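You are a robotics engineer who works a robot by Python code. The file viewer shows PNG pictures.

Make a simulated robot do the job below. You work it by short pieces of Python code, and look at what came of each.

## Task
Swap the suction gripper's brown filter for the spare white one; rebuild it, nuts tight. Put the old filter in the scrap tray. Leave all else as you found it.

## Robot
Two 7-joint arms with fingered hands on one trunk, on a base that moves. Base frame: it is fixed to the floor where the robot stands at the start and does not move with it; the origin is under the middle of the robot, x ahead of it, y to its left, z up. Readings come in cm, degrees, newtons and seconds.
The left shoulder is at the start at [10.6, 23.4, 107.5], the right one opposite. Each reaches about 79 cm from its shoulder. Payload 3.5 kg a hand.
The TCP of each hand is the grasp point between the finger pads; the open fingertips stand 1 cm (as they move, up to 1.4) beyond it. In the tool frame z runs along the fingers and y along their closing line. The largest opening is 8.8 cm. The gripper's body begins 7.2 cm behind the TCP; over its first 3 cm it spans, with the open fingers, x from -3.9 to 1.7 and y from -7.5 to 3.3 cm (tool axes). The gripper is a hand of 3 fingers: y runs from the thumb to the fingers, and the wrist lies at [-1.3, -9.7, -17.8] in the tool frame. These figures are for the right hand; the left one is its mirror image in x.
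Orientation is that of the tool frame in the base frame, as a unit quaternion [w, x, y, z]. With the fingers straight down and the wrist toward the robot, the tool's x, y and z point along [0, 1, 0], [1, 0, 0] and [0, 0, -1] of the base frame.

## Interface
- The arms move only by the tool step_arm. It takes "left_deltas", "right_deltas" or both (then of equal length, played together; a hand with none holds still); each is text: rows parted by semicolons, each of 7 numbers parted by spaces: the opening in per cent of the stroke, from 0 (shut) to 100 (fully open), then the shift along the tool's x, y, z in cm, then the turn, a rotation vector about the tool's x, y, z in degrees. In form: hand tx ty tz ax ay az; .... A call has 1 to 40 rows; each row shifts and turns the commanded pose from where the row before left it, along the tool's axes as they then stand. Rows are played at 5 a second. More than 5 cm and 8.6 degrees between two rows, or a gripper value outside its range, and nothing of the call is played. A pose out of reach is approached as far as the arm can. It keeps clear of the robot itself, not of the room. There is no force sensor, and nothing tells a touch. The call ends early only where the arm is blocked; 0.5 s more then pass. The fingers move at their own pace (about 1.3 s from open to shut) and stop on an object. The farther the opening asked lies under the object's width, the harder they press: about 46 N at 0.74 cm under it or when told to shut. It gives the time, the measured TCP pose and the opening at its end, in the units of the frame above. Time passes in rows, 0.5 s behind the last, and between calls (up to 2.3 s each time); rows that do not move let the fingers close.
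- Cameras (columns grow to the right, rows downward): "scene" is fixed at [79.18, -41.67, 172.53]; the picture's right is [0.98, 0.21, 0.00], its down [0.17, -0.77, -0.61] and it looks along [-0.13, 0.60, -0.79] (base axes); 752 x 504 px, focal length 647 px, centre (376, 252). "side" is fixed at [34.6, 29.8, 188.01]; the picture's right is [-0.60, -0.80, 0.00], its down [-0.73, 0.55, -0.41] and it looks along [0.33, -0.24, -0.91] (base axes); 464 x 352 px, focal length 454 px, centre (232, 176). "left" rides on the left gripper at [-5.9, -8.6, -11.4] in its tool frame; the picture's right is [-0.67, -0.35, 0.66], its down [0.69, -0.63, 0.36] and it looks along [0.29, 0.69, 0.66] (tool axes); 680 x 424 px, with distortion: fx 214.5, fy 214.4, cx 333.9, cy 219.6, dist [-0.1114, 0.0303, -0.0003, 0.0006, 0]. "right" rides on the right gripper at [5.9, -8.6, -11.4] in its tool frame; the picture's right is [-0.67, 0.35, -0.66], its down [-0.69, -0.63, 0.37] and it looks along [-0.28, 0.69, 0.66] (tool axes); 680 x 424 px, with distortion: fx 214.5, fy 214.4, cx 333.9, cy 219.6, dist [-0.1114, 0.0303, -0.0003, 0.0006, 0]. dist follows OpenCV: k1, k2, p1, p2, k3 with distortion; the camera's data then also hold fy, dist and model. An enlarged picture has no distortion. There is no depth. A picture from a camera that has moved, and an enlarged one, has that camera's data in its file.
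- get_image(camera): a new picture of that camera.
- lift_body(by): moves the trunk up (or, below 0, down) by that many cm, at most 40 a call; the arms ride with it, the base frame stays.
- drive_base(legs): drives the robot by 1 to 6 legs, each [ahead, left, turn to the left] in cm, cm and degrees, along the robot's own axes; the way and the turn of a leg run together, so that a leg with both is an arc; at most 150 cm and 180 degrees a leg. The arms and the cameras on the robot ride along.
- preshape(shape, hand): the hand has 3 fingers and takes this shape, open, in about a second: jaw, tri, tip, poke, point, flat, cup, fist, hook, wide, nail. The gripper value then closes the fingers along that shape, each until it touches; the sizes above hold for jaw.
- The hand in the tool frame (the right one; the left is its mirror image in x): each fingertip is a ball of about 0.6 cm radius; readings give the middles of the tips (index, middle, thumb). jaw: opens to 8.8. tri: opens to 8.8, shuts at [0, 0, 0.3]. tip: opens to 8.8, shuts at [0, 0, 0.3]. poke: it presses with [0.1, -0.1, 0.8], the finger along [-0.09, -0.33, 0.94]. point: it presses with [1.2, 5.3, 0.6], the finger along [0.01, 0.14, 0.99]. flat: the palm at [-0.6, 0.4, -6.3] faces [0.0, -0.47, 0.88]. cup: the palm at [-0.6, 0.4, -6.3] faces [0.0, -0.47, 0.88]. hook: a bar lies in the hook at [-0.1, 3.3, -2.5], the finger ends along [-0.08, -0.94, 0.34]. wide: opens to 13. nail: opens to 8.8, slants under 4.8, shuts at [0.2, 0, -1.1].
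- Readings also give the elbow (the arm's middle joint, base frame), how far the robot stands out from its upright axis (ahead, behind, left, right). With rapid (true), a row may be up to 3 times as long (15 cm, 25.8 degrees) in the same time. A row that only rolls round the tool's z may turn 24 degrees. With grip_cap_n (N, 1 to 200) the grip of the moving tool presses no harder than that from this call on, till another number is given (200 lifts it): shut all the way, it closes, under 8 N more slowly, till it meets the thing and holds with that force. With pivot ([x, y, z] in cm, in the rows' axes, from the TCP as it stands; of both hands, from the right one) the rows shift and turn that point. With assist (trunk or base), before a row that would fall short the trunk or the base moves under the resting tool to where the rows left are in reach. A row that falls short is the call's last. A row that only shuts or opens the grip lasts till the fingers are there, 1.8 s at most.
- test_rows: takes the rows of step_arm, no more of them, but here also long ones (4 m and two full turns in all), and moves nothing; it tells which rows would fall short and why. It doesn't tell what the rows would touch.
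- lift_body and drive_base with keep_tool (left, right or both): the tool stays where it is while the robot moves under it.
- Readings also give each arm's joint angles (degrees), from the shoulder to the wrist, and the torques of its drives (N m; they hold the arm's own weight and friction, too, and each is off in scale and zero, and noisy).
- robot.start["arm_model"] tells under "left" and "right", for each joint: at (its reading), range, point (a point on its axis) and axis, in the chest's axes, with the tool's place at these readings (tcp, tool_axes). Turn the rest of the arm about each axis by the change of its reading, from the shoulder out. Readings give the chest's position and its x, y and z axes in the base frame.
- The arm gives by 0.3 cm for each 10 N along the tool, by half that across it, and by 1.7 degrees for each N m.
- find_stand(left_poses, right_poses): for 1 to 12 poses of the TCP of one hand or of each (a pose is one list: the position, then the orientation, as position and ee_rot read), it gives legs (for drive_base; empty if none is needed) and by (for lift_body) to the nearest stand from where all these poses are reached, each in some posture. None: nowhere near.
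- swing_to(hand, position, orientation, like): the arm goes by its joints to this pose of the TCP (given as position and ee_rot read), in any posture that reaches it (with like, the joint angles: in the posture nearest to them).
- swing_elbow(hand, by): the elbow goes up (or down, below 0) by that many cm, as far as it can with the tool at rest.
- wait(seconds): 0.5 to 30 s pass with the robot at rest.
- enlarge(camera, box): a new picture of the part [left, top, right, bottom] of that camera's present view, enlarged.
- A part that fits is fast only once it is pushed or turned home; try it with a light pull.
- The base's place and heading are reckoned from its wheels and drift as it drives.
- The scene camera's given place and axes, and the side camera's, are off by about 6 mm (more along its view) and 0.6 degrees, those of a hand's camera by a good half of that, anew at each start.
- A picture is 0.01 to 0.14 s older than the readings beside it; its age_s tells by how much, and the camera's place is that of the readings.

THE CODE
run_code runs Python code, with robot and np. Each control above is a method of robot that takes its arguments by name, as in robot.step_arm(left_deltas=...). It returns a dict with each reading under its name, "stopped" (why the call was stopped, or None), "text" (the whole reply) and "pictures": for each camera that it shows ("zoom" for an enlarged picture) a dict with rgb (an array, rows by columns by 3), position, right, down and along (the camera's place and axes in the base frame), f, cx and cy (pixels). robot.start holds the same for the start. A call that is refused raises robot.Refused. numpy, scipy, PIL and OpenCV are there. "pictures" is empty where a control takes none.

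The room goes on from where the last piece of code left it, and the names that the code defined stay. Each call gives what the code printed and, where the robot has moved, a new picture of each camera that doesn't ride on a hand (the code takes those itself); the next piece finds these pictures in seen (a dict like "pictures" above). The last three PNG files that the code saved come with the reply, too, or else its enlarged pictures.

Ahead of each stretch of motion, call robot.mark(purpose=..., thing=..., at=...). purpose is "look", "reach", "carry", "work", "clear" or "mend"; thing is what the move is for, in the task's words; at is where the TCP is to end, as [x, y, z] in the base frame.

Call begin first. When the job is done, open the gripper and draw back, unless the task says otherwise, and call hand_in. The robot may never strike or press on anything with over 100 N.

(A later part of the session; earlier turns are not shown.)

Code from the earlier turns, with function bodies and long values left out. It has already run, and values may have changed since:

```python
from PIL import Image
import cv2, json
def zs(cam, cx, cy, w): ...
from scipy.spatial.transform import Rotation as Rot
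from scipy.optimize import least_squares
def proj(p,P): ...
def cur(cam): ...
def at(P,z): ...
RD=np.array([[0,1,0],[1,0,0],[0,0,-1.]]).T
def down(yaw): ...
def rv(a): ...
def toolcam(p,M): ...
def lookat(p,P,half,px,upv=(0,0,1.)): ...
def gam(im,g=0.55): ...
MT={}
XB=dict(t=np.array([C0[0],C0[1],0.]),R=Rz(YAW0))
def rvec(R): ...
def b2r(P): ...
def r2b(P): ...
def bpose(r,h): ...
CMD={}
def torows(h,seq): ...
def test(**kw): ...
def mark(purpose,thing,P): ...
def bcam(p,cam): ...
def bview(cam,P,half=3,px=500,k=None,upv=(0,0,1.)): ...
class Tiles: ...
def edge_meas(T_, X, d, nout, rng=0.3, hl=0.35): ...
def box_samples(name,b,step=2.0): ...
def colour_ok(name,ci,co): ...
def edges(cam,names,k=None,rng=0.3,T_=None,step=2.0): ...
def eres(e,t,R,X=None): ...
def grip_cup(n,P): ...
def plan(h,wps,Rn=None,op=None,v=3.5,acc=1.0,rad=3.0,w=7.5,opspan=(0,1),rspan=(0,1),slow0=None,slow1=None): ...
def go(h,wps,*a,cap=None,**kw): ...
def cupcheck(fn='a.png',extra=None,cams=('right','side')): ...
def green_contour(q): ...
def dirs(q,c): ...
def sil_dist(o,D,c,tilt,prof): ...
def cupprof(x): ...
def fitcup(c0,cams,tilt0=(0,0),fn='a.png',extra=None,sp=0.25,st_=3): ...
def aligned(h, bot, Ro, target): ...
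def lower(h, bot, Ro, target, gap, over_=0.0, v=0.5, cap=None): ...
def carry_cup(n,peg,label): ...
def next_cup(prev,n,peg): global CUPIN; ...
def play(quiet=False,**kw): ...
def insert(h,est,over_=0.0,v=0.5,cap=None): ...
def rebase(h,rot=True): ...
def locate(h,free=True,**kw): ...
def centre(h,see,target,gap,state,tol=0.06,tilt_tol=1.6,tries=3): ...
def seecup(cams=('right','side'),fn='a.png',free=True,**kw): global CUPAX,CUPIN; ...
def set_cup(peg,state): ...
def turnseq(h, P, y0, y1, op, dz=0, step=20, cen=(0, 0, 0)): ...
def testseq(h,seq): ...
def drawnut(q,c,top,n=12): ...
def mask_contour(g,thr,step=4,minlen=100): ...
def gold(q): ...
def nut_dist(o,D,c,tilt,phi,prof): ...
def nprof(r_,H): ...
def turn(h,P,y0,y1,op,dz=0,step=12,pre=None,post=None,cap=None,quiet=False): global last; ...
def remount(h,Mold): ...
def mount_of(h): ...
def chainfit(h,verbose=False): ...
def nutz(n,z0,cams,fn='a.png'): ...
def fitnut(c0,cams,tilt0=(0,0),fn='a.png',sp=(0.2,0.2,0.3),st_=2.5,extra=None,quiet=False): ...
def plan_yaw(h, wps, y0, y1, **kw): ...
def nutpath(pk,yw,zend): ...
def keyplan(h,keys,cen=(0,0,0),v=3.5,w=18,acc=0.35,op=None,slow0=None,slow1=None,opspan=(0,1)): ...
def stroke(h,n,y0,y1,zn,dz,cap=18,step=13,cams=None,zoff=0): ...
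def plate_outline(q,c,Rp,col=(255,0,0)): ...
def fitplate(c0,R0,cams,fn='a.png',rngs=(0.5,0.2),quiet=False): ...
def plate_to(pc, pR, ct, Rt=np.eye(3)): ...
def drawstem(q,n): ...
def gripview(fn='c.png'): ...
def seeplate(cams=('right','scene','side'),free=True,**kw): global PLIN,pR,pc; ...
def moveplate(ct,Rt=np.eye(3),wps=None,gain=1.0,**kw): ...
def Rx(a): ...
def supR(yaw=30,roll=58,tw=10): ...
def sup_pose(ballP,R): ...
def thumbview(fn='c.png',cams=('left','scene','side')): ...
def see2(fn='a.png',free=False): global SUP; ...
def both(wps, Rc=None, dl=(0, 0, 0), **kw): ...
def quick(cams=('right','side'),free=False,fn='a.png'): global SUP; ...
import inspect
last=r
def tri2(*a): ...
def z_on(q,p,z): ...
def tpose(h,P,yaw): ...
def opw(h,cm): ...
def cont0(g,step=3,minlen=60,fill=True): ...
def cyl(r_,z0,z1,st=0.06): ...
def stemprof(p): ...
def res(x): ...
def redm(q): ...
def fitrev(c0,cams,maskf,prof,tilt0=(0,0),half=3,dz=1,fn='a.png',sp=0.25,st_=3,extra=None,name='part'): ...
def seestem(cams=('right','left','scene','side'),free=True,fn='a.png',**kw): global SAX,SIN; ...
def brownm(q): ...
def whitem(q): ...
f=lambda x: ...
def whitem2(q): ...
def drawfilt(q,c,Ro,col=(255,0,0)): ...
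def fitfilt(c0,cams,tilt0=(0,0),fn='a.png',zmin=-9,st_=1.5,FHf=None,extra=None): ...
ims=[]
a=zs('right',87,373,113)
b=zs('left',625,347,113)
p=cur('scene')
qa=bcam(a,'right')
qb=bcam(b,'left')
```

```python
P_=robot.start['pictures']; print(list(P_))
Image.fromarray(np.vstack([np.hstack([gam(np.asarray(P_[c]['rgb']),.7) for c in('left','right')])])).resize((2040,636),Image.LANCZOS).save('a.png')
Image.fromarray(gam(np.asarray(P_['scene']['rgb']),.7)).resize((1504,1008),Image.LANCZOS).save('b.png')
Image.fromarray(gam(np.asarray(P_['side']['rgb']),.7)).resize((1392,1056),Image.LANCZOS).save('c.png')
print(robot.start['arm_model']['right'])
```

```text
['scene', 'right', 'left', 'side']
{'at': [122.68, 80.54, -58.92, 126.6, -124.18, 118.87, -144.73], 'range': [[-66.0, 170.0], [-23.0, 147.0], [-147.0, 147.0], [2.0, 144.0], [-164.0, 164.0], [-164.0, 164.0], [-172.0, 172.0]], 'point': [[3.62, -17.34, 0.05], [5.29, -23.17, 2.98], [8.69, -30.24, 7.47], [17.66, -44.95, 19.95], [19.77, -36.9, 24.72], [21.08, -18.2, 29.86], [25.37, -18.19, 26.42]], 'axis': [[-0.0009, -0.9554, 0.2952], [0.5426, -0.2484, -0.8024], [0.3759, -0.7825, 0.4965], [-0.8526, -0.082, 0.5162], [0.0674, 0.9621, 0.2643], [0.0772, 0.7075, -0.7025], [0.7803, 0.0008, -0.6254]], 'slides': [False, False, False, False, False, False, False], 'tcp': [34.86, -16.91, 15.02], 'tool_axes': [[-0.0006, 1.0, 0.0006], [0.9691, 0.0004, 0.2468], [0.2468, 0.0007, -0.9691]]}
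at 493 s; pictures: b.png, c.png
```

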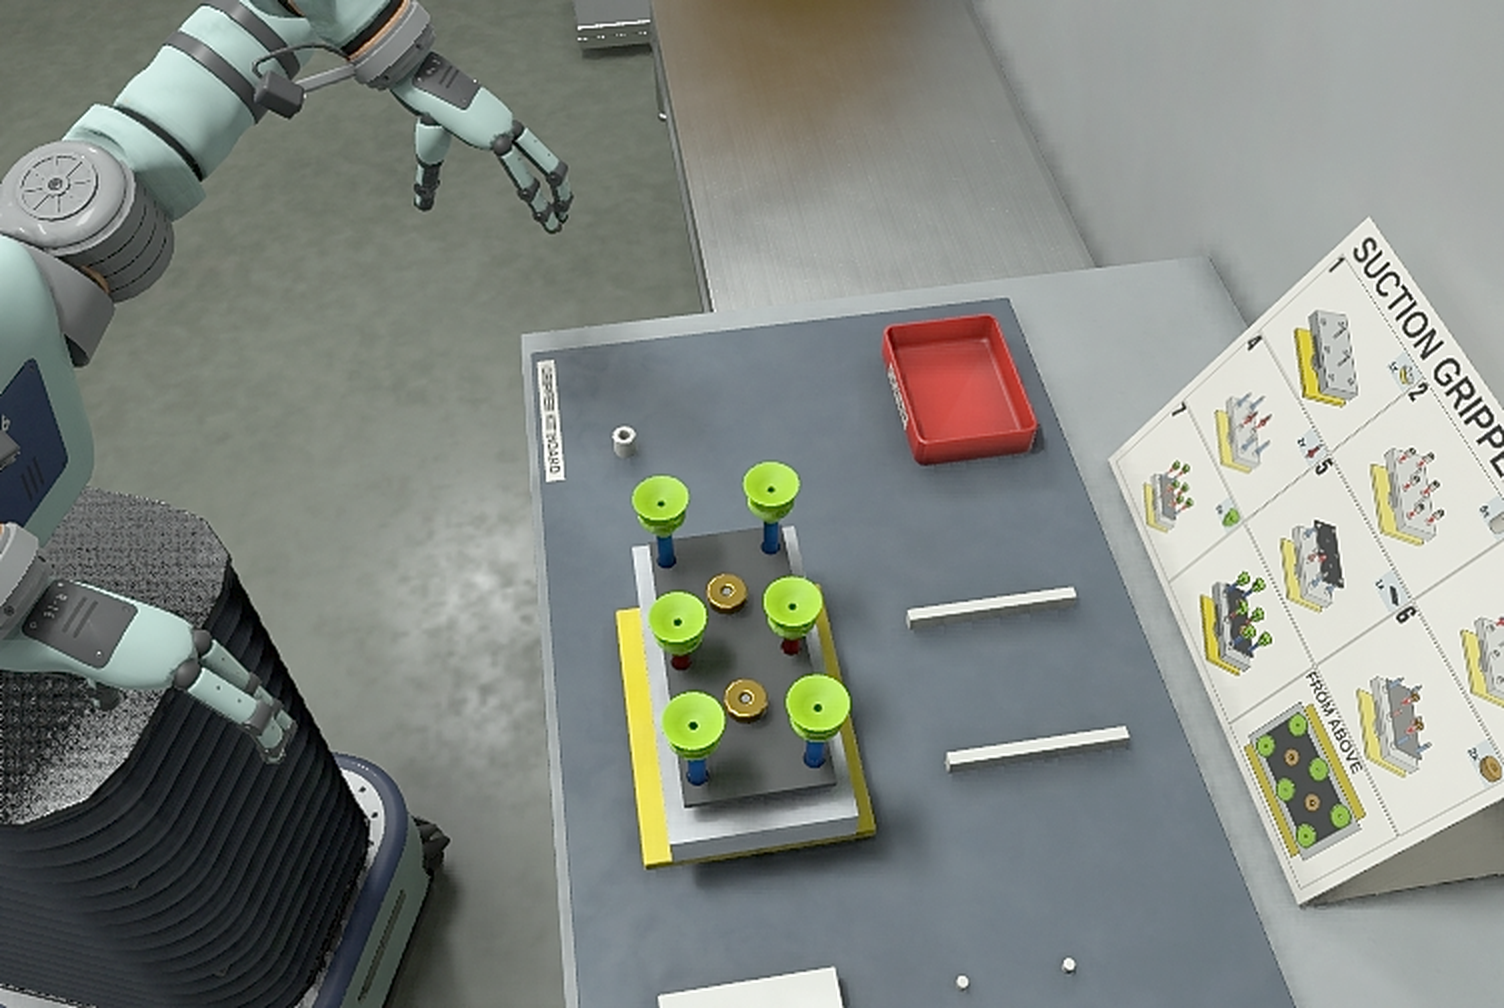

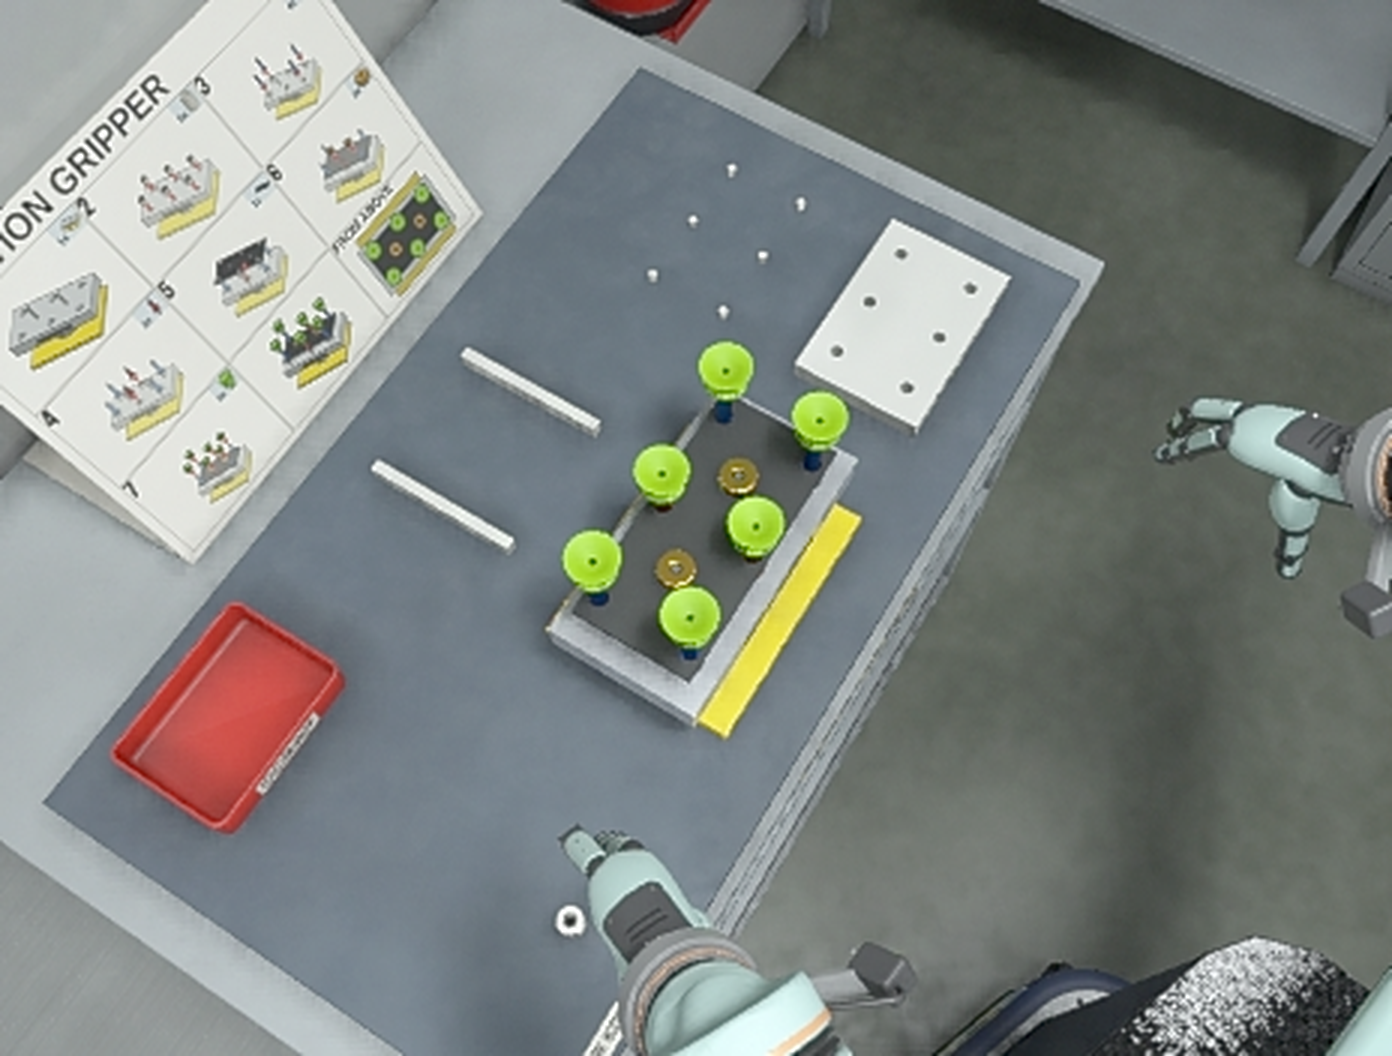

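```python
print(RD,MT['right'])
Image.fromarray(np.hstack([gam(np.asarray(P_[c]['rgb']),.7) for c in('left','right')])).save('a.png')
p=cur('side'); q=zs('side',310,256,78); Image.fromarray(gam(np.asarray(q['rgb']),.6)).resize((928,704),Image.LANCZOS).save('b.png'); qsd=bcam(q,'side')
```

```text
[[ 0.  1.  0.]
 [ 1.  0.  0.]
 [ 0.  0. -1.]] (array([  5.38 ,  -8.704, -10.993]), array([[-0.675, -0.681, -0.284],
       [ 0.342, -0.63 ,  0.697],
       [-0.654,  0.373,  0.658]]))
at 493 s; pictures: a.png, b.png
```

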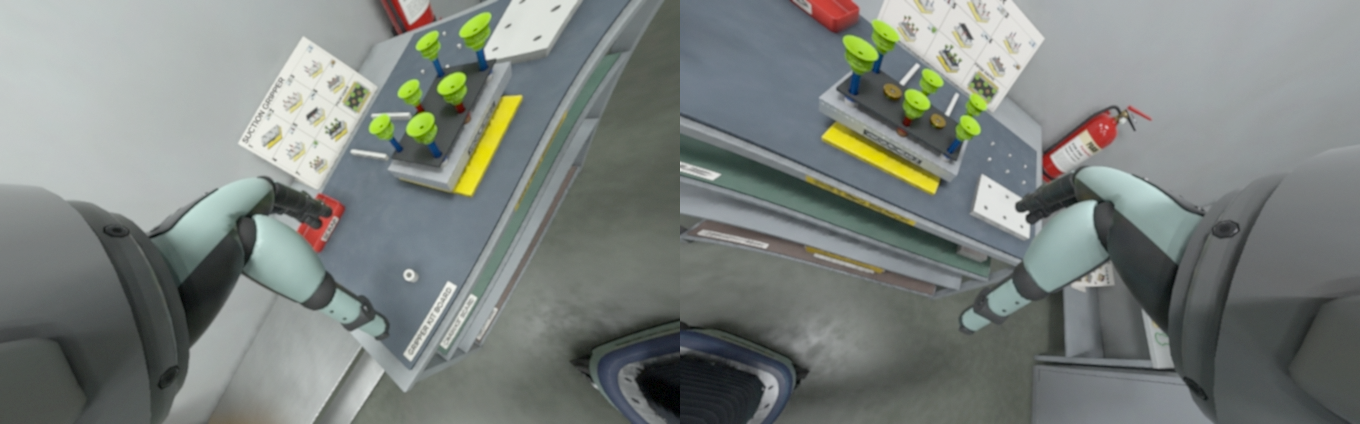

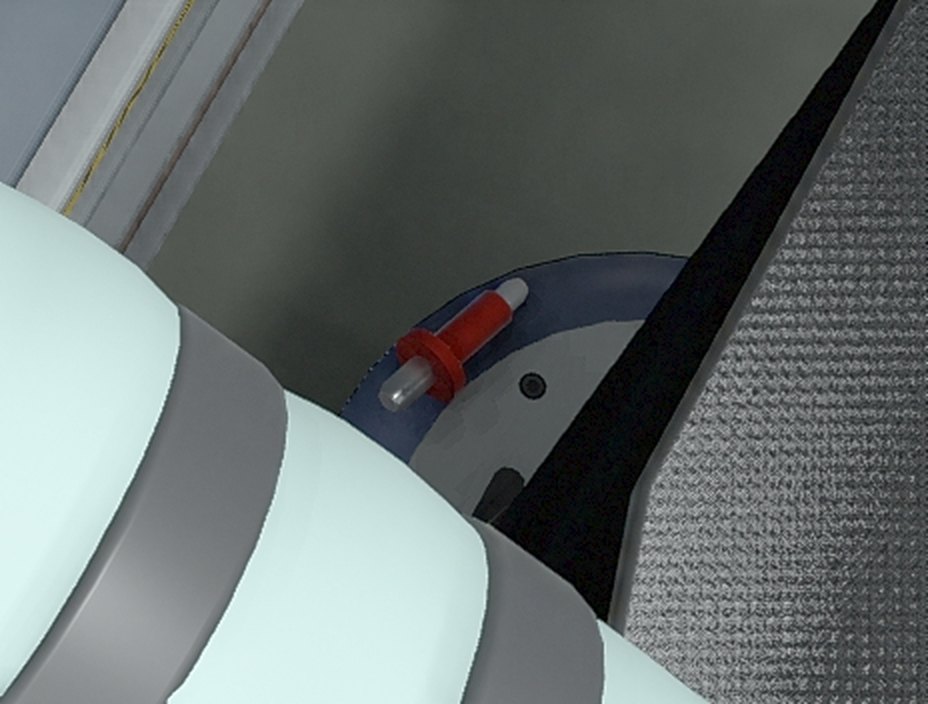

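```python
views=[(qa,(283,158),(347,270)),(qb,(953-680,228),(1155-680,181)),(qsd,(389/2,404/2),(524/2,286/2))]
def res(x):
    a=np.array([np.cos(x[4])*np.cos(x[3]),np.cos(x[4])*np.sin(x[3]),np.sin(x[4])]); r_=[]
    for q,p0,p1 in views:
        for s_,p in((-1.8,p0),(3.9,p1)): r_+=list((np.array(proj(q,x[:3]+s_*a))-p)/q['f']*np.linalg.norm(x[:3]-q['position']))
    return np.array(r_)
s_=least_squares(res,[-24,-12,26,np.radians(-108),0]); x=s_.x; print(x[:3],np.degrees(x[3:]),s_.fun.round(2))
SC=x[:3].copy(); SA=np.array([np.cos(x[4])*np.cos(x[3]),np.cos(x[4])*np.sin(x[3]),np.sin(x[4])])
def quatR(R):
    q=Rot.from_matrix(XB['R']@R).as_quat(); return [float(q[3]),float(q[0]),float(q[1]),float(q[2])]
def Ry(a): return rv(np.radians([0,a,0]))
def fs(h,*poses):
    try: r=robot.find_stand(**{h+'_poses':[[float(v) for v in b2r(P)]+quatR(R) for P,R in poses]})
    except robot.Refused as e: return str(e)
    return r
G=SC+1.5*SA
print(fs('right',(G+[0,0,.3],down(161))))
print(r2b(np.array([25.01,-12.1,0])),r2b(np.array(last['chest position'])))
```

```text
[-23.873 -12.086  25.69 ] [-108.275    4.23 ] [ 0.17  0.09 -0.19  0.38  0.02  0.19 -0.38 -0.04  0.02 -0.15  0.05 -0.24]
{'stopped': None, 'text': 'legs: []\nby: -20.0', 'legs': [], 'by': -20.0, 'pictures': {}}
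[-45.056   0.064   0.222] [-44.226  -0.564 117.751]
at 493 s; pictures: scene, side
```

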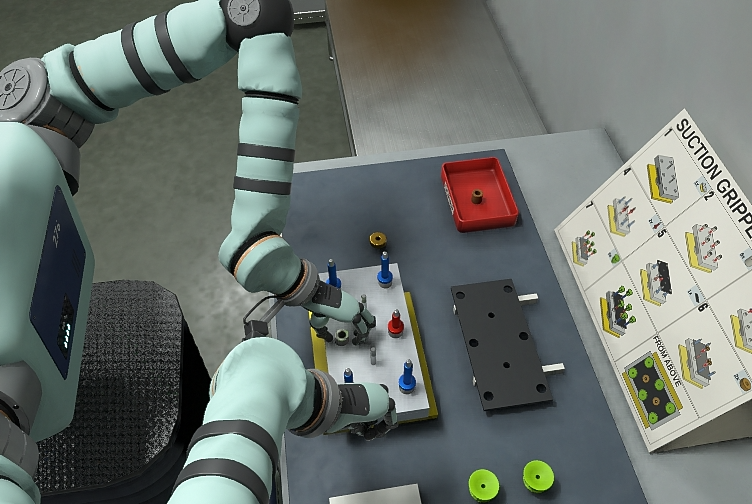

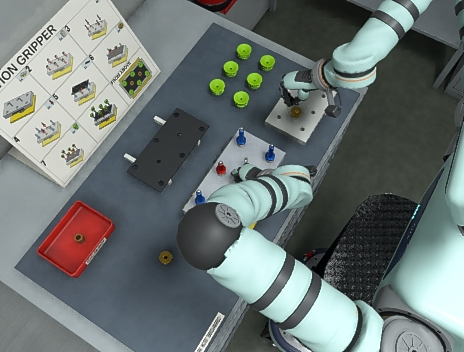

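```python
import time
def f2(P,R,h='right'):
    r=fs(h,(P,R)); return r if isinstance(r,str) else (r['legs'],r['by'])
t_=time.time()
for dz in(0.3,-1,-2,-4,-8): print('dz',dz,f2(G+[0,0,dz],down(161)))
print(time.time()-t_)
def gR(yaw,pitch,roll): return down(yaw)@Rx(pitch)@Ry(roll)
for yaw in(161.7,-18.3):
  for pitch in(-45,-25,0,25,45):
    for roll in(-30,0,30):
        R=gR(yaw,pitch,roll); W=G+R@[-1.3,-9.7,-17.8]; C=G+R@MT['right'][0]
        if W[0]>-18 or (W[0]<-26 and W[1]>-18): continue
        print(yaw,pitch,roll,'wrist',W.round(1),'cam',C.round(1),f2(G+[0,0,.3],R))
```

```text
dz 0.3 ([], -20.0)
dz -1 ([[0.0, 7.5, 0.0], [0.0, 0.0, 15.0]], -20.0)
dz -2 ([[0.0, 7.5, 0.0], [0.0, 0.0, 15.0]], -20.0)
dz -4 (None, None)
dz -8 (None, None)
1.485034704208374
161.7 25 -30 wrist [-24.9 -21.5  44.5] cam [-22.8 -24.7  35.7] ([[-7.5, 0.0, 0.0]], -20.0)
161.7 25 0 wrist [-22.7 -12.7  46. ] cam [-23.  -19.6  39.4] ([[0.0, 7.5, 0.0]], -20.0)
161.7 25 30 wrist [-18.8  -4.8  43.3] cam [-21.5 -13.6  40.5] ([[0.0, 7.5, 0.0], [0.0, 0.0, 15.0]], -20.0)
161.7 45 -30 wrist [-31.1 -19.5  44. ] cam [-26.3 -23.6  36.8] ([[-7.5, 0.0, 0.0]], -20.0)
161.7 45 30 wrist [-24.6  -2.9  43.1] cam [-26.4 -11.9  40.6] ([[0.0, 22.5, 0.0]], -20.0)
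-18.3 -25 30 wrist [-41.8 -18.3  35.1] cam [-37.  -10.2  33.2] (None, None)
-18.3 0 30 wrist [-36.7 -20.   40.6] cam [-32.9 -11.6  38. ] ([[-7.5, 7.5, 0.0]], -20.0)
-18.3 25 -30 wrist [-23.8  -5.5  44.5] cam [-25.9  -2.3  35.7] ([[0.0, 15.0, 0.0]], -20.0)
-18.3 25 0 wrist [-26.  -14.3  46. ] cam [-25.7  -7.4  39.4] ([[0.0, 15.0, 0.0]], -20.0)
-18.3 25 30 wrist [-29.9 -22.2  43.3] cam [-27.2 -13.4  40.5] ([[0.0, 7.5, 0.0]], -20.0)
-18.3 45 0 wrist [-19.3 -16.5  45.2] cam [-21.1  -8.9  39.7] ([[0.0, 7.5, 0.0]], -20.0)
-18.3 45 30 wrist [-24.1 -24.1  43.1] cam [-22.3 -15.1  40.6] ([[-7.5, 0.0, 0.0]], -20.0)
at 493 s; pictures: scene, side
```

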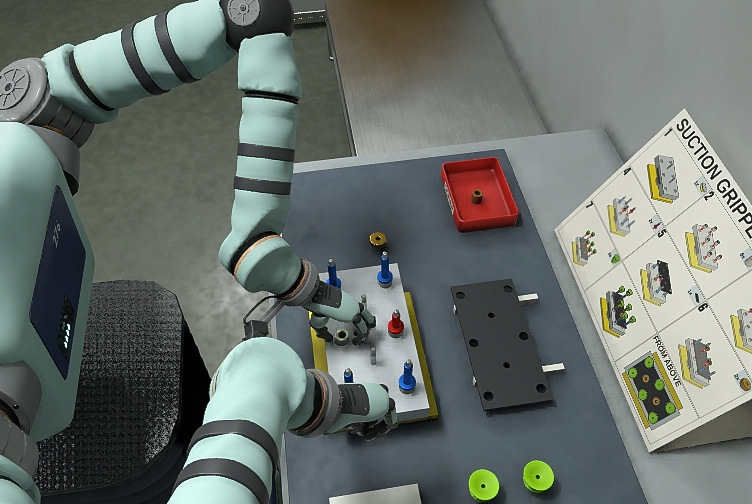

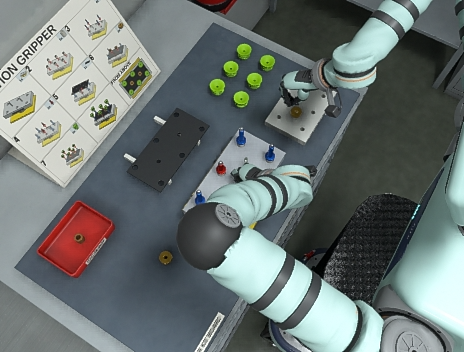

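```python
def tfull(h,P,R,op=20):
    r=robot.test_rows(**{h+'_deltas':torows(h,[(op,np.array(P,float),R)])}); return r['text']
for yaw,pitch,roll,dz in[(161.7,0,0,.3),(161.7,0,0,-1),(161.7,15,0,.3),(161.7,15,-20,.3),(161.7,25,-30,.3),(-18.3,45,30,.3)]:
    print(yaw,pitch,roll,dz,tfull('right',G+[0,0,dz],gR(yaw,pitch,roll)),'\n')
```

```text
161.7 0 0 0.3 right hand would fall short: row 1 (row 1: the arm is stretched; short by 21.7 cm and 43.0 degrees; the last pose is in reach with the trunk moved by -20.0 cm; with assist the robot looks for a place from which the rows are in reach)
right fingertips at the last pose, as now bent (base frame): [[49.0, -17.9, 25.5], [49.0, -16.5, 25.6], [49.6, -17.2, 25.7]] 

161.7 0 0 -1 right hand would fall short: row 1 (row 1: the arm is stretched; short by 23.0 cm and 45.0 degrees; no clear posture reaches the last pose from here; with assist the robot looks for a place from which the rows are in reach)
right fingertips at the last pose, as now bent (base frame): [[49.0, -17.9, 24.2], [49.0, -16.5, 24.3], [49.6, -17.2, 24.4]] 

161.7 15 0 0.3 right hand would fall short: row 1 (row 1: joint 3, 5 at its end (1 is at the shoulder); short by 18.4 cm and 36.0 degrees; no clear posture reaches the last pose from here; it does with the base 14.1 cm ahead and 14.1 to the left and the trunk moved by -15.0; with assist the robot looks for a place from which the rows are in reach)
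right fingertips at the last pose, as now bent (base frame): [[49.1, -17.9, 25.4], [49.1, -16.5, 25.6], [49.6, -17.2, 25.8]] 

161.7 15 -20 0.3 right hand would fall short: row 1 (row 1: joint 5 at its end (1 is at the shoulder); short by 70.4 cm and 143.0 degrees; no clear posture reaches the last pose from here; with assist the robot looks for a place from which the rows are in reach)
right fingertips at the last pose, as now bent (base frame): [[49.1, -17.7, 25.3], [49.0, -16.4, 25.9], [49.6, -17.2, 25.8]] 

161.7 25 -30 0.3 right hand would fall short: row 1 (row 1: joint 4, 5 at its end (1 is at the shoulder); short by 71.9 cm and 150.0 degrees; no clear posture reaches the last pose from here; with assist the robot looks for a place from which the rows are in reach)
right fingertips at the last pose, as now bent (base frame): [[49.3, -17.6, 25.2], [49.0, -16.5, 25.9], [49.6, -17.2, 25.9]] 

-18.3 45 30 0.3 right hand would fall short: row 1 (row 1: joint 5 at its end (1 is at the shoulder); short by 65.2 cm and 52.0 degrees; no clear posture reaches the last pose from here; with assist the robot looks for a place from which the rows are in reach)
right fingertips at the last pose, as now bent (base frame): [[49.6, -16.7, 25.5], [49.2, -18.0, 25.2], [49.2, -17.4, 25.9]]
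at 493 s; pictures: scene, side
```

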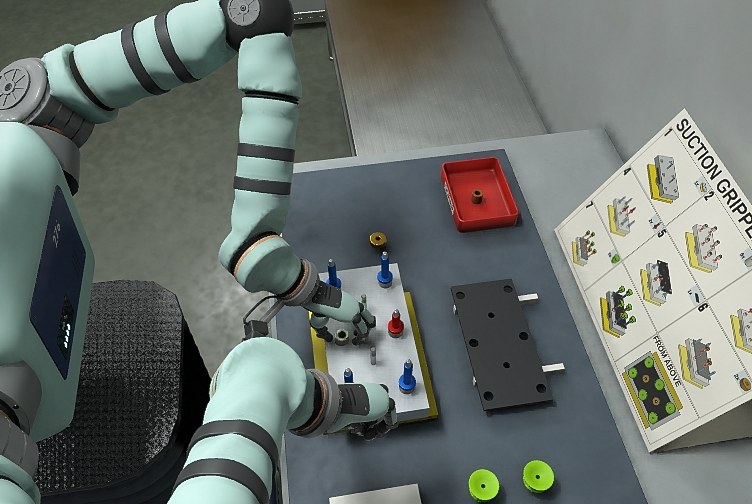

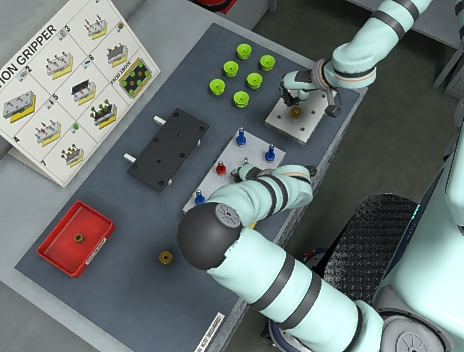

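```python
def okp(P,R,h='right'):
    r=fs(h,(P,R)); return (not isinstance(r,str)) and r['legs']==[]
def mindz(R,P=None,lo=-2,hi=4):
    P=G if P is None else P
    if not okp(P+[0,0,hi],R): return None
    for i in range(5):
        m=(lo+hi)/2
        if okp(P+[0,0,m],R): hi=m
        else: lo=m
    return round(hi,2)
print(G)
for yaw,pitch,roll in[(161.7,0,0),(161.7,15,0),(161.7,0,-20),(161.7,0,-40),(161.7,10,-40),(161.7,15,-20),(161.7,25,-30),(161.7,0,-60),(-18.3,45,30),(-18.3,45,0),(-18.3,30,45),(-18.3,20,60),(-18.3,35,20),(-18.3,60,10)]:
    R=gR(yaw,pitch,roll); W=G+R@[-1.3,-9.7,-17.8]; C=G+R@MT['right'][0]
    print(yaw,pitch,roll,'wrist',W.round(1),'cam',C.round(1),mindz(R))
```

```text
[-24.342 -13.506  25.8  ]
161.7 0 0 wrist [-14.7 -15.3  43.6] cam [-17.8 -21.3  36.8] None
161.7 15 0 wrist [-19.4 -13.8  45.5] cam [-20.8 -20.4  38.7] None
161.7 0 -20 wrist [-16.7 -21.2  43. ] cam [-18.8 -24.6  34.3] None
161.7 0 -40 wrist [-18.4 -26.5  40.3] cam [-19.6 -26.9  30.8] 0.62
161.7 10 -40 wrist [-20.9 -25.6  41.7] cam [-20.5 -26.5  32.2] None
161.7 15 -20 wrist [-21.2 -19.7  44.9] cam [-21.2 -23.8  36.3] None
161.7 25 -30 wrist [-24.9 -21.5  44.5] cam [-22.8 -24.7  35.7] None
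161.7 0 -60 wrist [-19.8 -30.6  35.8] cam [-19.9 -27.8  26.6] None
-18.3 45 30 wrist [-24.1 -24.1  43.1] cam [-22.3 -15.1  40.6] 1.19
-18.3 45 0 wrist [-19.3 -16.5  45.2] cam [-21.1  -8.9  39.7] 3.25
-18.3 30 45 wrist [-31.  -25.5  40.8] cam [-27.2 -16.7  40.2] 1.0
-18.3 20 60 wrist [-35.5 -26.7  36.4] cam [-31.  -18.5  38.3] 3.06
-18.3 35 20 wrist [-25.3 -20.9  44.7] cam [-24.1 -12.2  40.8] 0.81
-18.3 60 10 wrist [-16.1 -20.8  42.9] cam [-17.7 -12.1  39.2] None
at 493 s; pictures: scene, side
```

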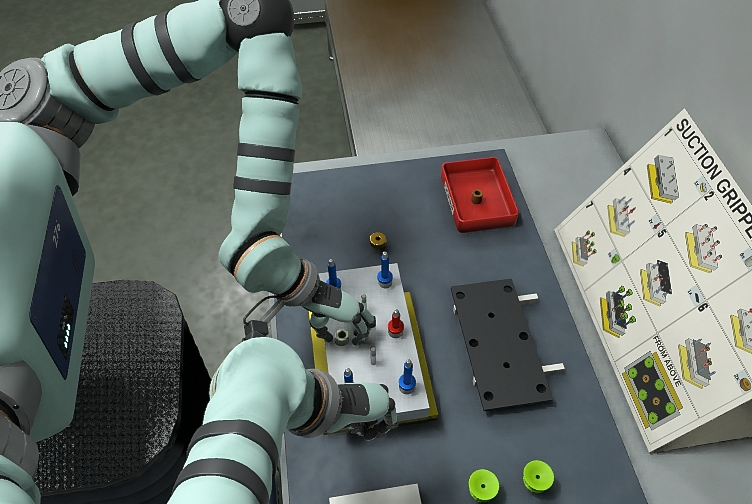

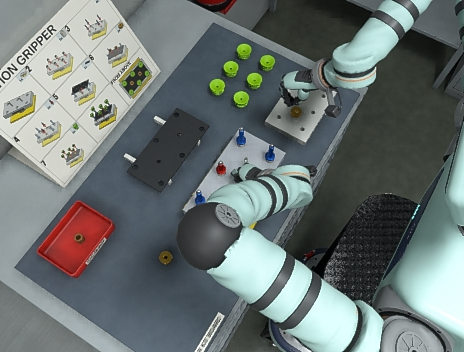

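```python
pr_=bcam(cur('right'),'right'); ps_=bcam(cur('side'),'side')
q1=lookat(bcam(zs('side',400,50,140),'side'),z_on(ps_,(400,50),40),25,700)
q2=bcam(zs('right',430,360,200),'right')
Image.fromarray(gam(q1['rgb'],.6)).save('a.png'); Image.fromarray(gam(np.asarray(q2['rgb']),.6)).save('b.png')
for p in[(350,0),(458,48),(436,87),(446,92),(464,100)]:
    print(p,[z_on(ps_,p,z).round(0) for z in(0,20,50,80)])
print(z_on(ps_,(368,88),83.4),z_on(ps_,(214,22),83.4),ps_['position'])
```

```text
(350, 0) [array([  22., -158.,    0.]), array([  18., -137.,   20.]), array([  11., -107.,   50.]), array([  4., -76.,  80.])]
(458, 48) [array([ -40., -158.,    0.]), array([ -38., -137.,   20.]), array([ -35., -106.,   50.]), array([-32., -76.,  80.])]
(436, 87) [array([ -39., -129.,    0.]), array([ -37., -111.,   20.]), array([-34., -85.,  50.]), array([-31., -59.,  80.])]
(446, 92) [array([ -44., -129.,    0.]), array([ -42., -111.,   20.]), array([-38., -85.,  50.]), array([-34., -59.,  80.])]
(464, 100) [array([ -53., -129.,    0.]), array([ -50., -111.,   20.]), array([-45., -85.,  50.]), array([-40., -59.,  80.])]
[-14.971 -45.75   83.4  ] [ 33.837 -43.065  83.4  ] [-20.879  36.035 188.561]
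at 493 s; pictures: a.png, b.png
```

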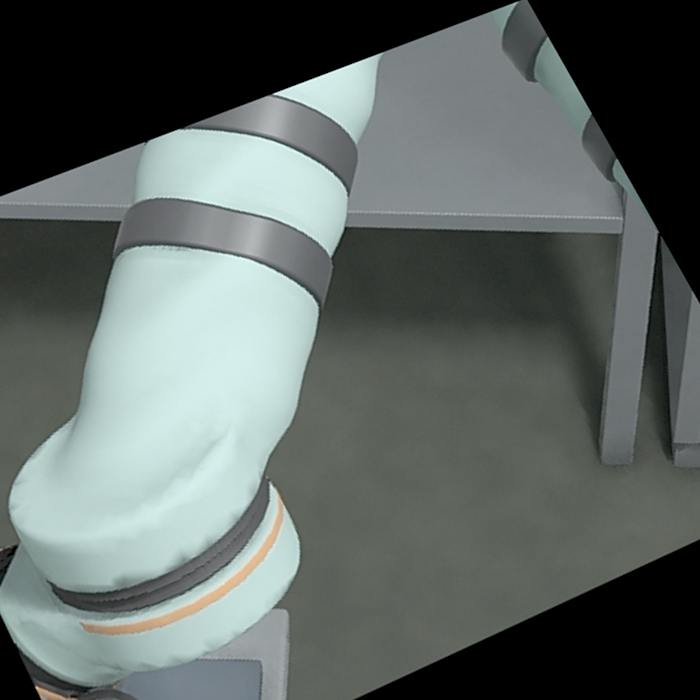

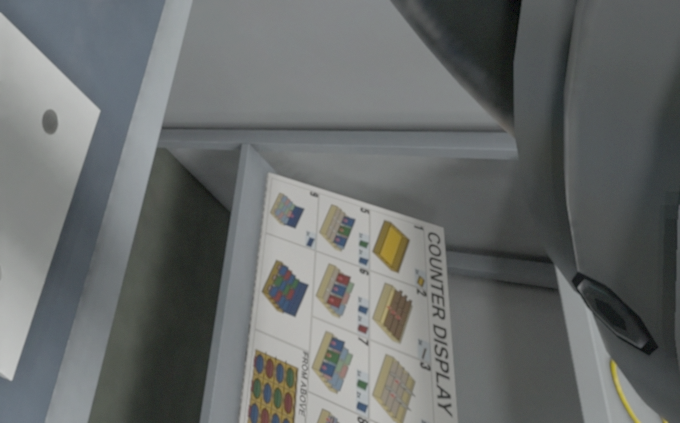

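```python
AM=robot.start['arm_model']
def fk(h,q,ch):
    m=AM[h]; R=np.eye(3); t=np.zeros(3); pts=[]
    for i in range(7):
        p=np.array(m['point'][i]); a=np.array(m['axis'][i]); a=a/np.linalg.norm(a); pts.append(R@p+t)
        Ri=Rot.from_rotvec(a*np.radians(q[i]-m['at'][i])).as_matrix(); t=R@(p-Ri@p)+t; R=R@Ri
    T=R@np.array(m['tcp'])+t; Rt=R@np.array(m['tool_axes']).T; c,Rc=ch
    return c+Rc@T,Rc@Rt,np.array([c+Rc@p for p in pts])
def chest(r=None):
    r=r or last; return r2b(np.array(r['chest position'])),XB['R'].T@np.array(r['chest axes']).T
ch0=chest(); T,R,pts=fk('right',last['right_joint angles'],ch0); print(T,bpose(last,'right')[0],np.abs(R-bpose(last,'right')[1]).max(),pts.round(1))
def chguess(by):
    p=6.5-0.77*by; w=ch0[0]-ch0[1]@[0,0,29]; R=Ry(p-6.5)@ch0[1]; return w+[0,0,by*1.02]+R@[0,0,29],R
def ik(h,P,R,ch,q0,reg=1e-3):
    rg=np.array(AM[h]['range']); 
    def res(q):
        T,Rt,_=fk(h,q,ch); return np.concatenate([T-P,20*rvec(R.T@Rt),reg*(q-q0)])
    s=least_squares(res,np.clip(q0,rg[:,0]+1,rg[:,1]-1),bounds=(rg[:,0],rg[:,1]),xtol=1e-4,ftol=1e-6,max_nfev=60); return s.x,np.linalg.norm(s.fun[:6])
rng_=np.random.default_rng(0); rg=np.array(AM['right']['range']); ch=chguess(-22); print(ch[0])
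for o in[(-18.3,30,30),(-18.3,15,45),(161.7,0,-40)]:
    print(o); sols=[]
    for i in range(25):
        q,e=ik('right',G+[0,0,.5],gR(*o),ch,rng_.uniform(rg[:,0],rg[:,1])*0.7)
        if e<0.1 and not any(np.abs(q-s).max()<40 for s in sols): sols.append(q); print('  ',q.round(0),'elbow',fk('right',q,ch)[2][3].round(0))
```

```text
[ -3.329 -18.649 102.371] [ -3.146 -18.525 102.055] 0.00251917099374048 [[-40.7 -17.9 117.4]
 [-38.6 -23.8 119.8]
 [-34.2 -30.8 123.5]
 [-21.3 -45.7 131.5]
 [-16.7 -38.  128.1]
 [-13.  -20.7 120.1]
 [ -9.6 -20.4 115.7]]
[-35.974  -0.564  93.103]
(-18.3, 30, 30)
   [  50.   33. -125.   83.  134.   52.   -2.] elbow [-18. -36.  67.]
   [ -10.    7.  -15.   82. -160.   34. -163.] elbow [-47. -27.  65.]
   [  3.  29. -47.  82.   6. -25.  97.] elbow [-40. -38.  65.]
   [ -8. -22.  22.  82.  44. -53.  -5.] elbow [-45. -14.  66.]
   [  44.   37. -115.   83.  -21.  -47. -165.] elbow [-21. -38.  67.]
   [  -9.  -20.   20.   82. -163.   52.  150.] elbow [-45. -15.  66.]
(-18.3, 15, 45)
   [ -7.  18. -32.  69.   3.  13.  63.] elbow [-45. -32.  65.]
   [  -9.  -17.   25.   68. -116.   50.  109.] elbow [-46. -17.  66.]
   [  -6.   19.  -34.   69. -164.  -14. -115.] elbow [-45. -33.  65.]
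   [-12.   4. -10.  68. -72.  23. 112.] elbow [-48. -26.  66.]
   [-12.  -6.   6.  68. 102. -36. -47.] elbow [-48. -22.  66.]
   [  3.  29. -56.  69.  64.  26.  16.] elbow [-40. -37.  65.]
   [   8.   32.  -65.   69.  -91.  -32. -152.] elbow [-38. -38.  65.]
(161.7, 0, -40)
   [ 28.  35. -69.  65. -84.  52. -19.] elbow [-27. -39.  65.]
   [  21.   31.  -54.   65.  112.  -62. -166.] elbow [-31. -38.  64.]
   [ 41.  37. -94.  65. 149. -39. 172.] elbow [-22. -38.  67.]
   [   8.    3.    1.   64.   77. -102. -163.] elbow [-38. -26.  62.]
   [ 64. -14. 147.  65. -36. -89. 130.] elbow [-17. -15.  67.]
   [ 24. -23.  61.  65. 135. 118. -84.] elbow [-32. -14.  63.]
   [  46.   37. -104.   65.  -35.   35.  -35.] elbow [-19. -38.  67.]
   [  64.   23. -147.   65. -119.  -42.  120.] elbow [-12. -30.  69.]
at 493 s; pictures: none, as the robot has not moved
```

```python
qa2=bcam(zs('right',80,365,170),'right'); qb2=bcam(zs('left',600,365,170),'left'); qs2=bcam(zs('side',318,256,90),'side')
X,e=tri2((qa,(242,287)),(qb,(1163-680,272)),(qsd,(532/2,386/2))); print('screw',X,e)
def topmap(q,z,u0=-40,u1=-15,v0=-25,v1=0,s=24):
    vv,uu=np.meshgrid(np.linspace(v1,v0,int((v1-v0)*s)),np.linspace(u1,u0,int((u1-u0)*s))); m=proj(q,np.stack([uu,vv,z+0*uu],-1))-.5
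    im=gam(cv2.remap(np.asarray(q['rgb']).astype(np.uint8),m[...,0].astype(np.float32),m[...,1].astype(np.float32),cv2.INTER_CUBIC),.55).copy()
    for u in range(int(u0),int(u1)+1,5): cv2.line(im,(0,int((u1-u)*s)),(im.shape[1],int((u1-u)*s)),(0,160,0),1); cv2.putText(im,str(u),(2,int((u1-u)*s)-2),0,.5,(255,255,0))
    for v in range(int(v0),int(v1)+1,5): cv2.line(im,(int((v1-v)*s),0),(int((v1-v)*s),im.shape[0]),(0,160,0),1); cv2.putText(im,str(v),(int((v1-v)*s)+2,12),0,.5,(255,255,0))
    return im
Image.fromarray(np.hstack([topmap(q,X[2]) for q in(qa2,qb2,qs2)])).save('a.png')
```

```text
screw [-26.884 -13.322  24.749] [array([-0.2,  1. ]), array([-4.5, -0.4]), array([ 0.9, -0.4])]
at 493 s; pictures: a.png
```

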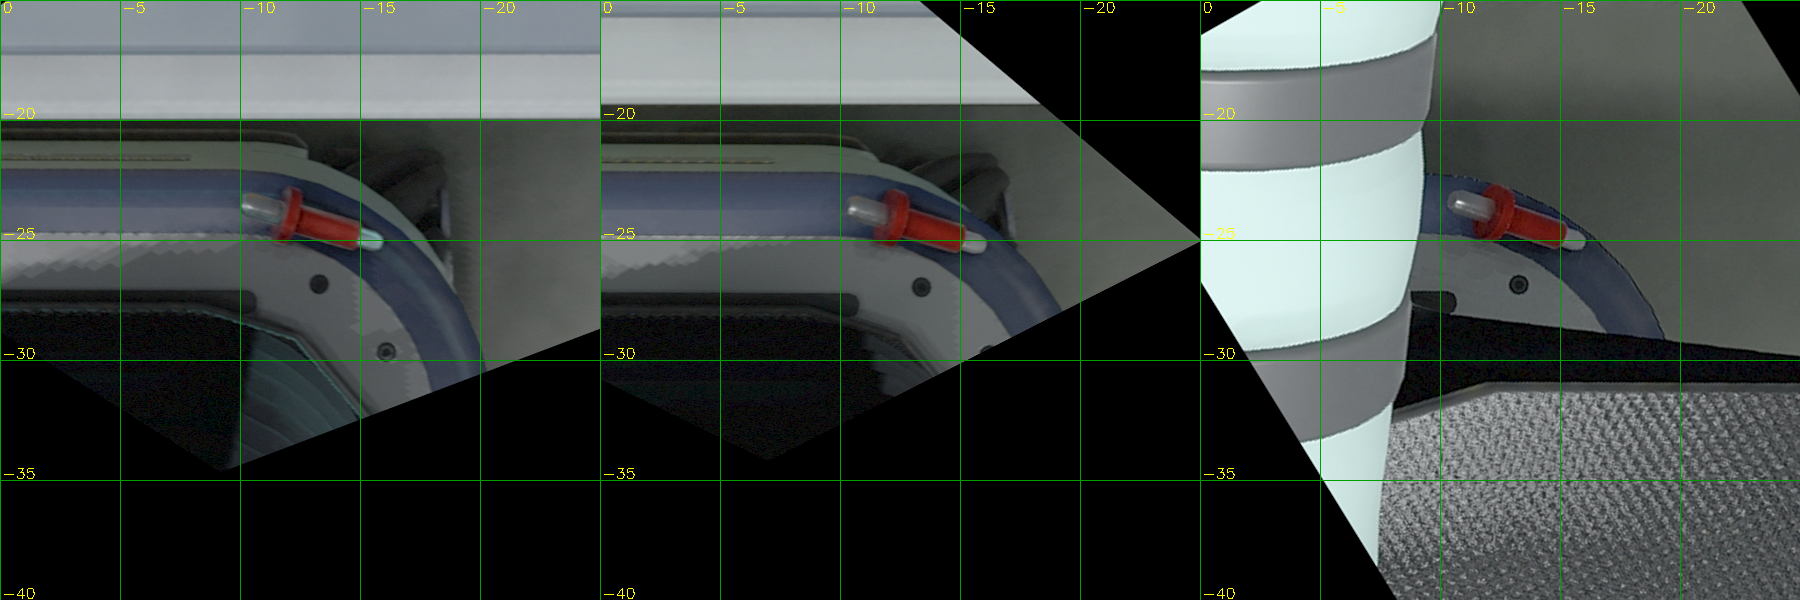

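```python
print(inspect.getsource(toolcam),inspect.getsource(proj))
def startcam(h):
    t,R=bpose(robot.start,h); p=P_[h]
    return dict(p,position=r2b(np.array(p['position'])),right=XB['R'].T@np.array(p['right']),down=XB['R'].T@np.array(p['down']),along=XB['R'].T@np.array(p['along']))
def frontmap(q,u=-14.7,v0=-55,v1=50,z0=0,z1=95,s=8):
    vv,zz=np.meshgrid(np.linspace(v1,v0,int((v1-v0)*s)),np.linspace(z1,z0,int((z1-z0)*s))); m=proj(q,np.stack([u+0*vv,vv,zz],-1))-.5
    im=gam(cv2.remap(np.asarray(q['rgb']).astype(np.uint8),m[...,0].astype(np.float32),m[...,1].astype(np.float32),cv2.INTER_CUBIC),.7).copy()
    for z in range(int(z0),int(z1)+1,10): cv2.line(im,(0,int((z1-z)*s)),(30,int((z1-z)*s)),(0,255,0),1); cv2.putText(im,str(z),(2,int((z1-z)*s)-2),0,.5,(255,255,0))
    for v in range(-50,51,10): cv2.putText(im,str(v),(int((v1-v)*s),12),0,.5,(255,255,0))
    return im
print([startcam(h)['position'] for h in('left','right')])
Image.fromarray(np.hstack([frontmap(startcam(h)) for h in('left','right')])).save('a.png')
```

```text
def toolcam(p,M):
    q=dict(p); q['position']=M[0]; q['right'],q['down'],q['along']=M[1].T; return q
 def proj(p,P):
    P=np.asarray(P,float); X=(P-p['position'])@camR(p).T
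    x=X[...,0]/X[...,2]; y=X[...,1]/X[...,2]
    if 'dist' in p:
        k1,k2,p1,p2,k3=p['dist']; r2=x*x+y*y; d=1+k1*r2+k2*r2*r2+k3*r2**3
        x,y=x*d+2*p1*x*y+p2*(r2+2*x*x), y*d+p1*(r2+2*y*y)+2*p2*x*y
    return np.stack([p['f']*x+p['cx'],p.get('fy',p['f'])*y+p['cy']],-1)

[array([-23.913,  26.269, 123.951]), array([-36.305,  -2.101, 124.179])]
at 493 s; pictures: a.png
```

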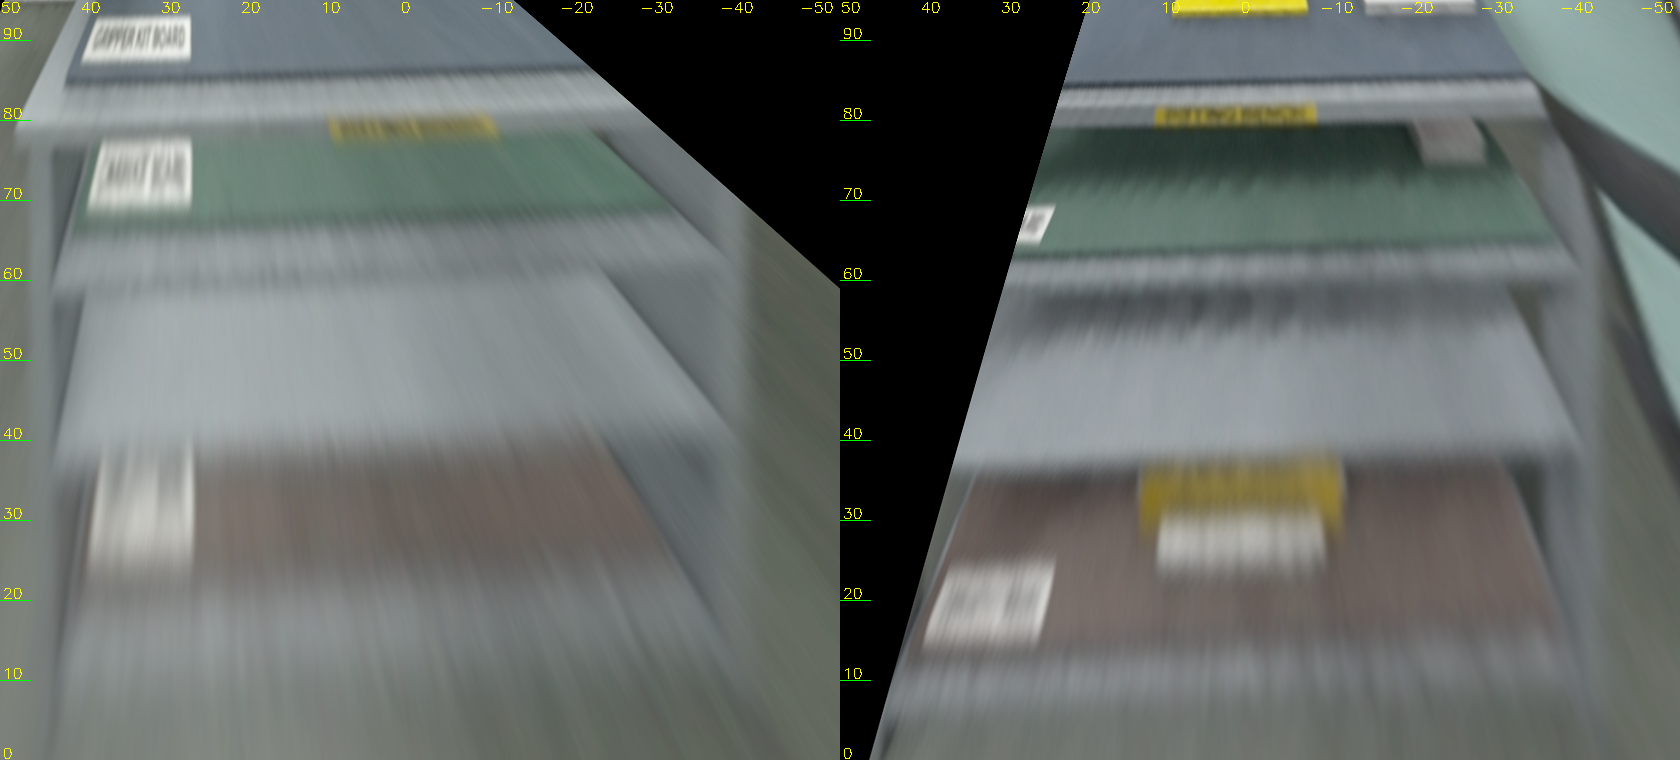

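```python
rebase('left'); rebase('right')
t0=CMD['left'][0]; LP=np.array([-8,22,103.])
sl=plan('left',[at(t0,102),LP],down(-45),op=50,v=3.2,acc=0.7,rad=2.5,rspan=(0.3,1),opspan=(0.3,1),slow0=(1,0.8))
sr=plan('right',[[-10,-47,101.5],[-25,-55,96]],down(90),op=opw('right',2.6),v=3.5,acc=0.7,rad=12)
print(len(sl),len(sr),test(left=sl),test(right=sr))
if test(left=sl)=='ok' and test(right=sr)=='ok':
    mark('mend','fallen red stem',G+[0,0,.3])
    r=play(left=sl,right=sr)
    print(r['right_joint angles'],r['left_joint angles'],r2b(r['right_elbow']),r2b(r['left_elbow']))
    Image.fromarray(np.hstack([gam(np.asarray(cur(c)['rgb']),.7) for c in('left','right')])).save('a.png')
```

```text
15 22 ok right hand would fall short: row 9, 10, 11, 12, 13, 14, 15, 16, 17, 21, 22 (row 9: joint 7 at its end (1 is at the shoulder); short by 2.6 cm and 7.0 degrees; another pos
at 493 s; pictures: scene, side
```

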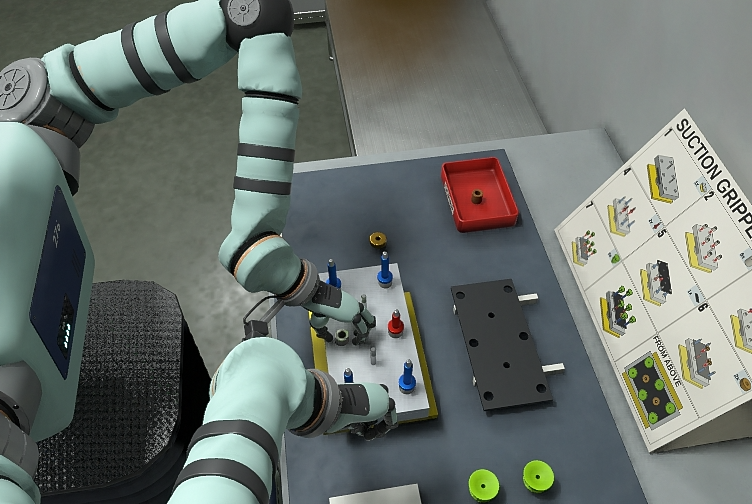

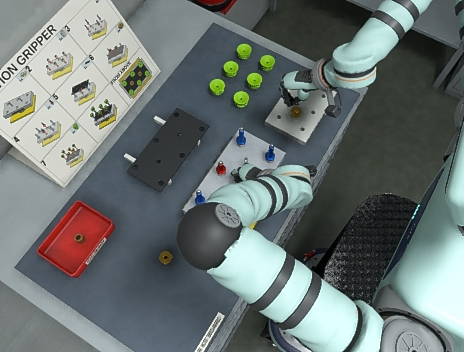

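```python
def boxd(P,lo,hi): 
    d=np.maximum(np.maximum(np.array(lo)-P,P-np.array(hi)),0); return np.linalg.norm(d,axis=-1)
def spheres(h,q,ch):
    T,R,p=fk(h,q,ch); sg=1 if h=='right' else -1; S=[]
    for a,b,r_,n,nm in[(p[1],p[3],5.8,5,'upper'),(p[3],p[5],4.8,6,'fore')]:
        S+=[(a+(b-a)*f,r_,nm) for f in np.linspace(0,1,n)]
    S+=[(p[5],5.2,'wrist'),(T+R@[-1.2*sg,-5.2,-12.1],3.6,'flange'),(T+R@[-.3*sg,0,-8.5],2.6,'palm'),(T+R@[-.2*sg,3.2,-4],2,'knuckle'),(T+R@[0,-3,-4],1.6,'thumb'),(T+R@MT[h][0],2.2,'cam'),(T,1.5,'tcp')]
    return S
BENCH=[([-14.7,-45.7,79.5],[40,45.7,83.5]),([-14.5,-45.7,58],[40,45.7,62]),([-14.5,-45.7,36],[40,45.7,39.5]),([-14.5,-45.7,0],[-10,-40,83]),([-6.5,-12.5,83],[6.5,12.5,98.7]),([-9,-39,83],[22,-20,87.5])]
def clear(h,q,ch):
    return min((min(boxd(c,lo,hi) for lo,hi in BENCH)-r_,nm) for c,r_,nm in spheres(h,q,ch))
ch=chguess(-20)
for o in[(161.7,0,-12),(161.7,0,-25),(150,0,-12),(150,0,-25),(140,0,-20),(150,8,-20)]:
    for q0 in([10,25,-40,50,-100,55,-19],[15,25,-45,50,110,-60,-160]):
        q,e=ik('right',G+[0,0,.4],gR(*o),ch,np.array(q0,float)); print(o,q.round(0),'e %.2f'%e,'elbow',fk('right',q,ch)[2][3].round(0),'wrist',fk('right',q,ch)[2][5].round(1),clear('right',q,ch))
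```

```text
(161.7, 0, -12) [  26.   24.  -58.   63. -133.   70.   19.] e 0.00 elbow [-28. -33.  65.] wrist [-15.9 -18.9  43.9] (np.float64(-0.620149398715891), 'wrist')
(161.7, 0, -12) [  26.   24.  -58.   63.   86.  -70. -122.] e 0.00 elbow [-28. -33.  65.] wrist [-15.9 -18.9  43.9] (np.float64(-0.6167101466807665), 'wrist')
(161.7, 0, -25) [  23.   26.  -54.   61. -120.   65.    0.] e 0.00 elbow [-30. -35.  66.] wrist [-17.1 -22.6  42.9] (np.float64(-0.9330231013006509), 'wrist')
(161.7, 0, -25) [  23.   26.  -54.   61.   96.  -65. -145.] e 0.00 elbow [-30. -35.  66.] wrist [-17.1 -22.6  42.9] (np.float64(-0.9321434386134264), 'wrist')
(150, 0, -12) [  21.   24.  -51.   65. -132.   66.   24.] e 0.00 elbow [-31. -34.  65.] wrist [-17.2 -20.5  43.9] (np.float64(-0.08623158419753718), 'wrist')
(150, 0, -12) [  22.   25.  -54.   65.   86.  -64. -119.] e 0.00 elbow [-30. -34.  65.] wrist [-17.2 -20.5  43.9] (np.float64(-0.08370024974631463), 'wrist')
(150, 0, -25) [  17.   26.  -48.   64. -118.   59.    5.] e 0.00 elbow [-32. -35.  66.] wrist [-19.1 -23.9  42.9] (np.float64(0.5187315071096421), 'wrist')
(150, 0, -25) [  19.   27.  -51.   64.   96.  -58. -143.] e 0.00 elbow [-32. -36.  66.] wrist [-19.1 -23.9  42.9] (np.float64(0.5171807971436575), 'wrist')
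(140, 0, -20) [  14.   25.  -44.   66. -123.   57.   18.] e 0.00 elbow [-34. -35.  66.] wrist [-20.1 -23.5  43.3] (np.float64(1.5613274859299837), 'wrist')
(140, 0, -20) [  16.   27.  -49.   67.   91.  -53. -131.] e 0.00 elbow [-33. -36.  66.] wrist [-20.1 -23.5  43.3] (np.float64(1.5599521816216333), 'wrist')
(150, 8, -20) [  13.   24.  -45.   71. -138.   58.   20.] e 0.00 elbow [-35. -35.  66.] wrist [-20.5 -21.4  44.5] (np.float64(2.6586169514345563), 'wrist')
(150, 8, -20) [  14.   25.  -48.   71.   74.  -57. -128.] e 0.00 elbow [-34. -35.  66.] wrist [-20.5 -21.3  44.5] (np.float64(2.659811304858903), 'wrist')
at 493 s; pictures: none, as the robot has not moved
```

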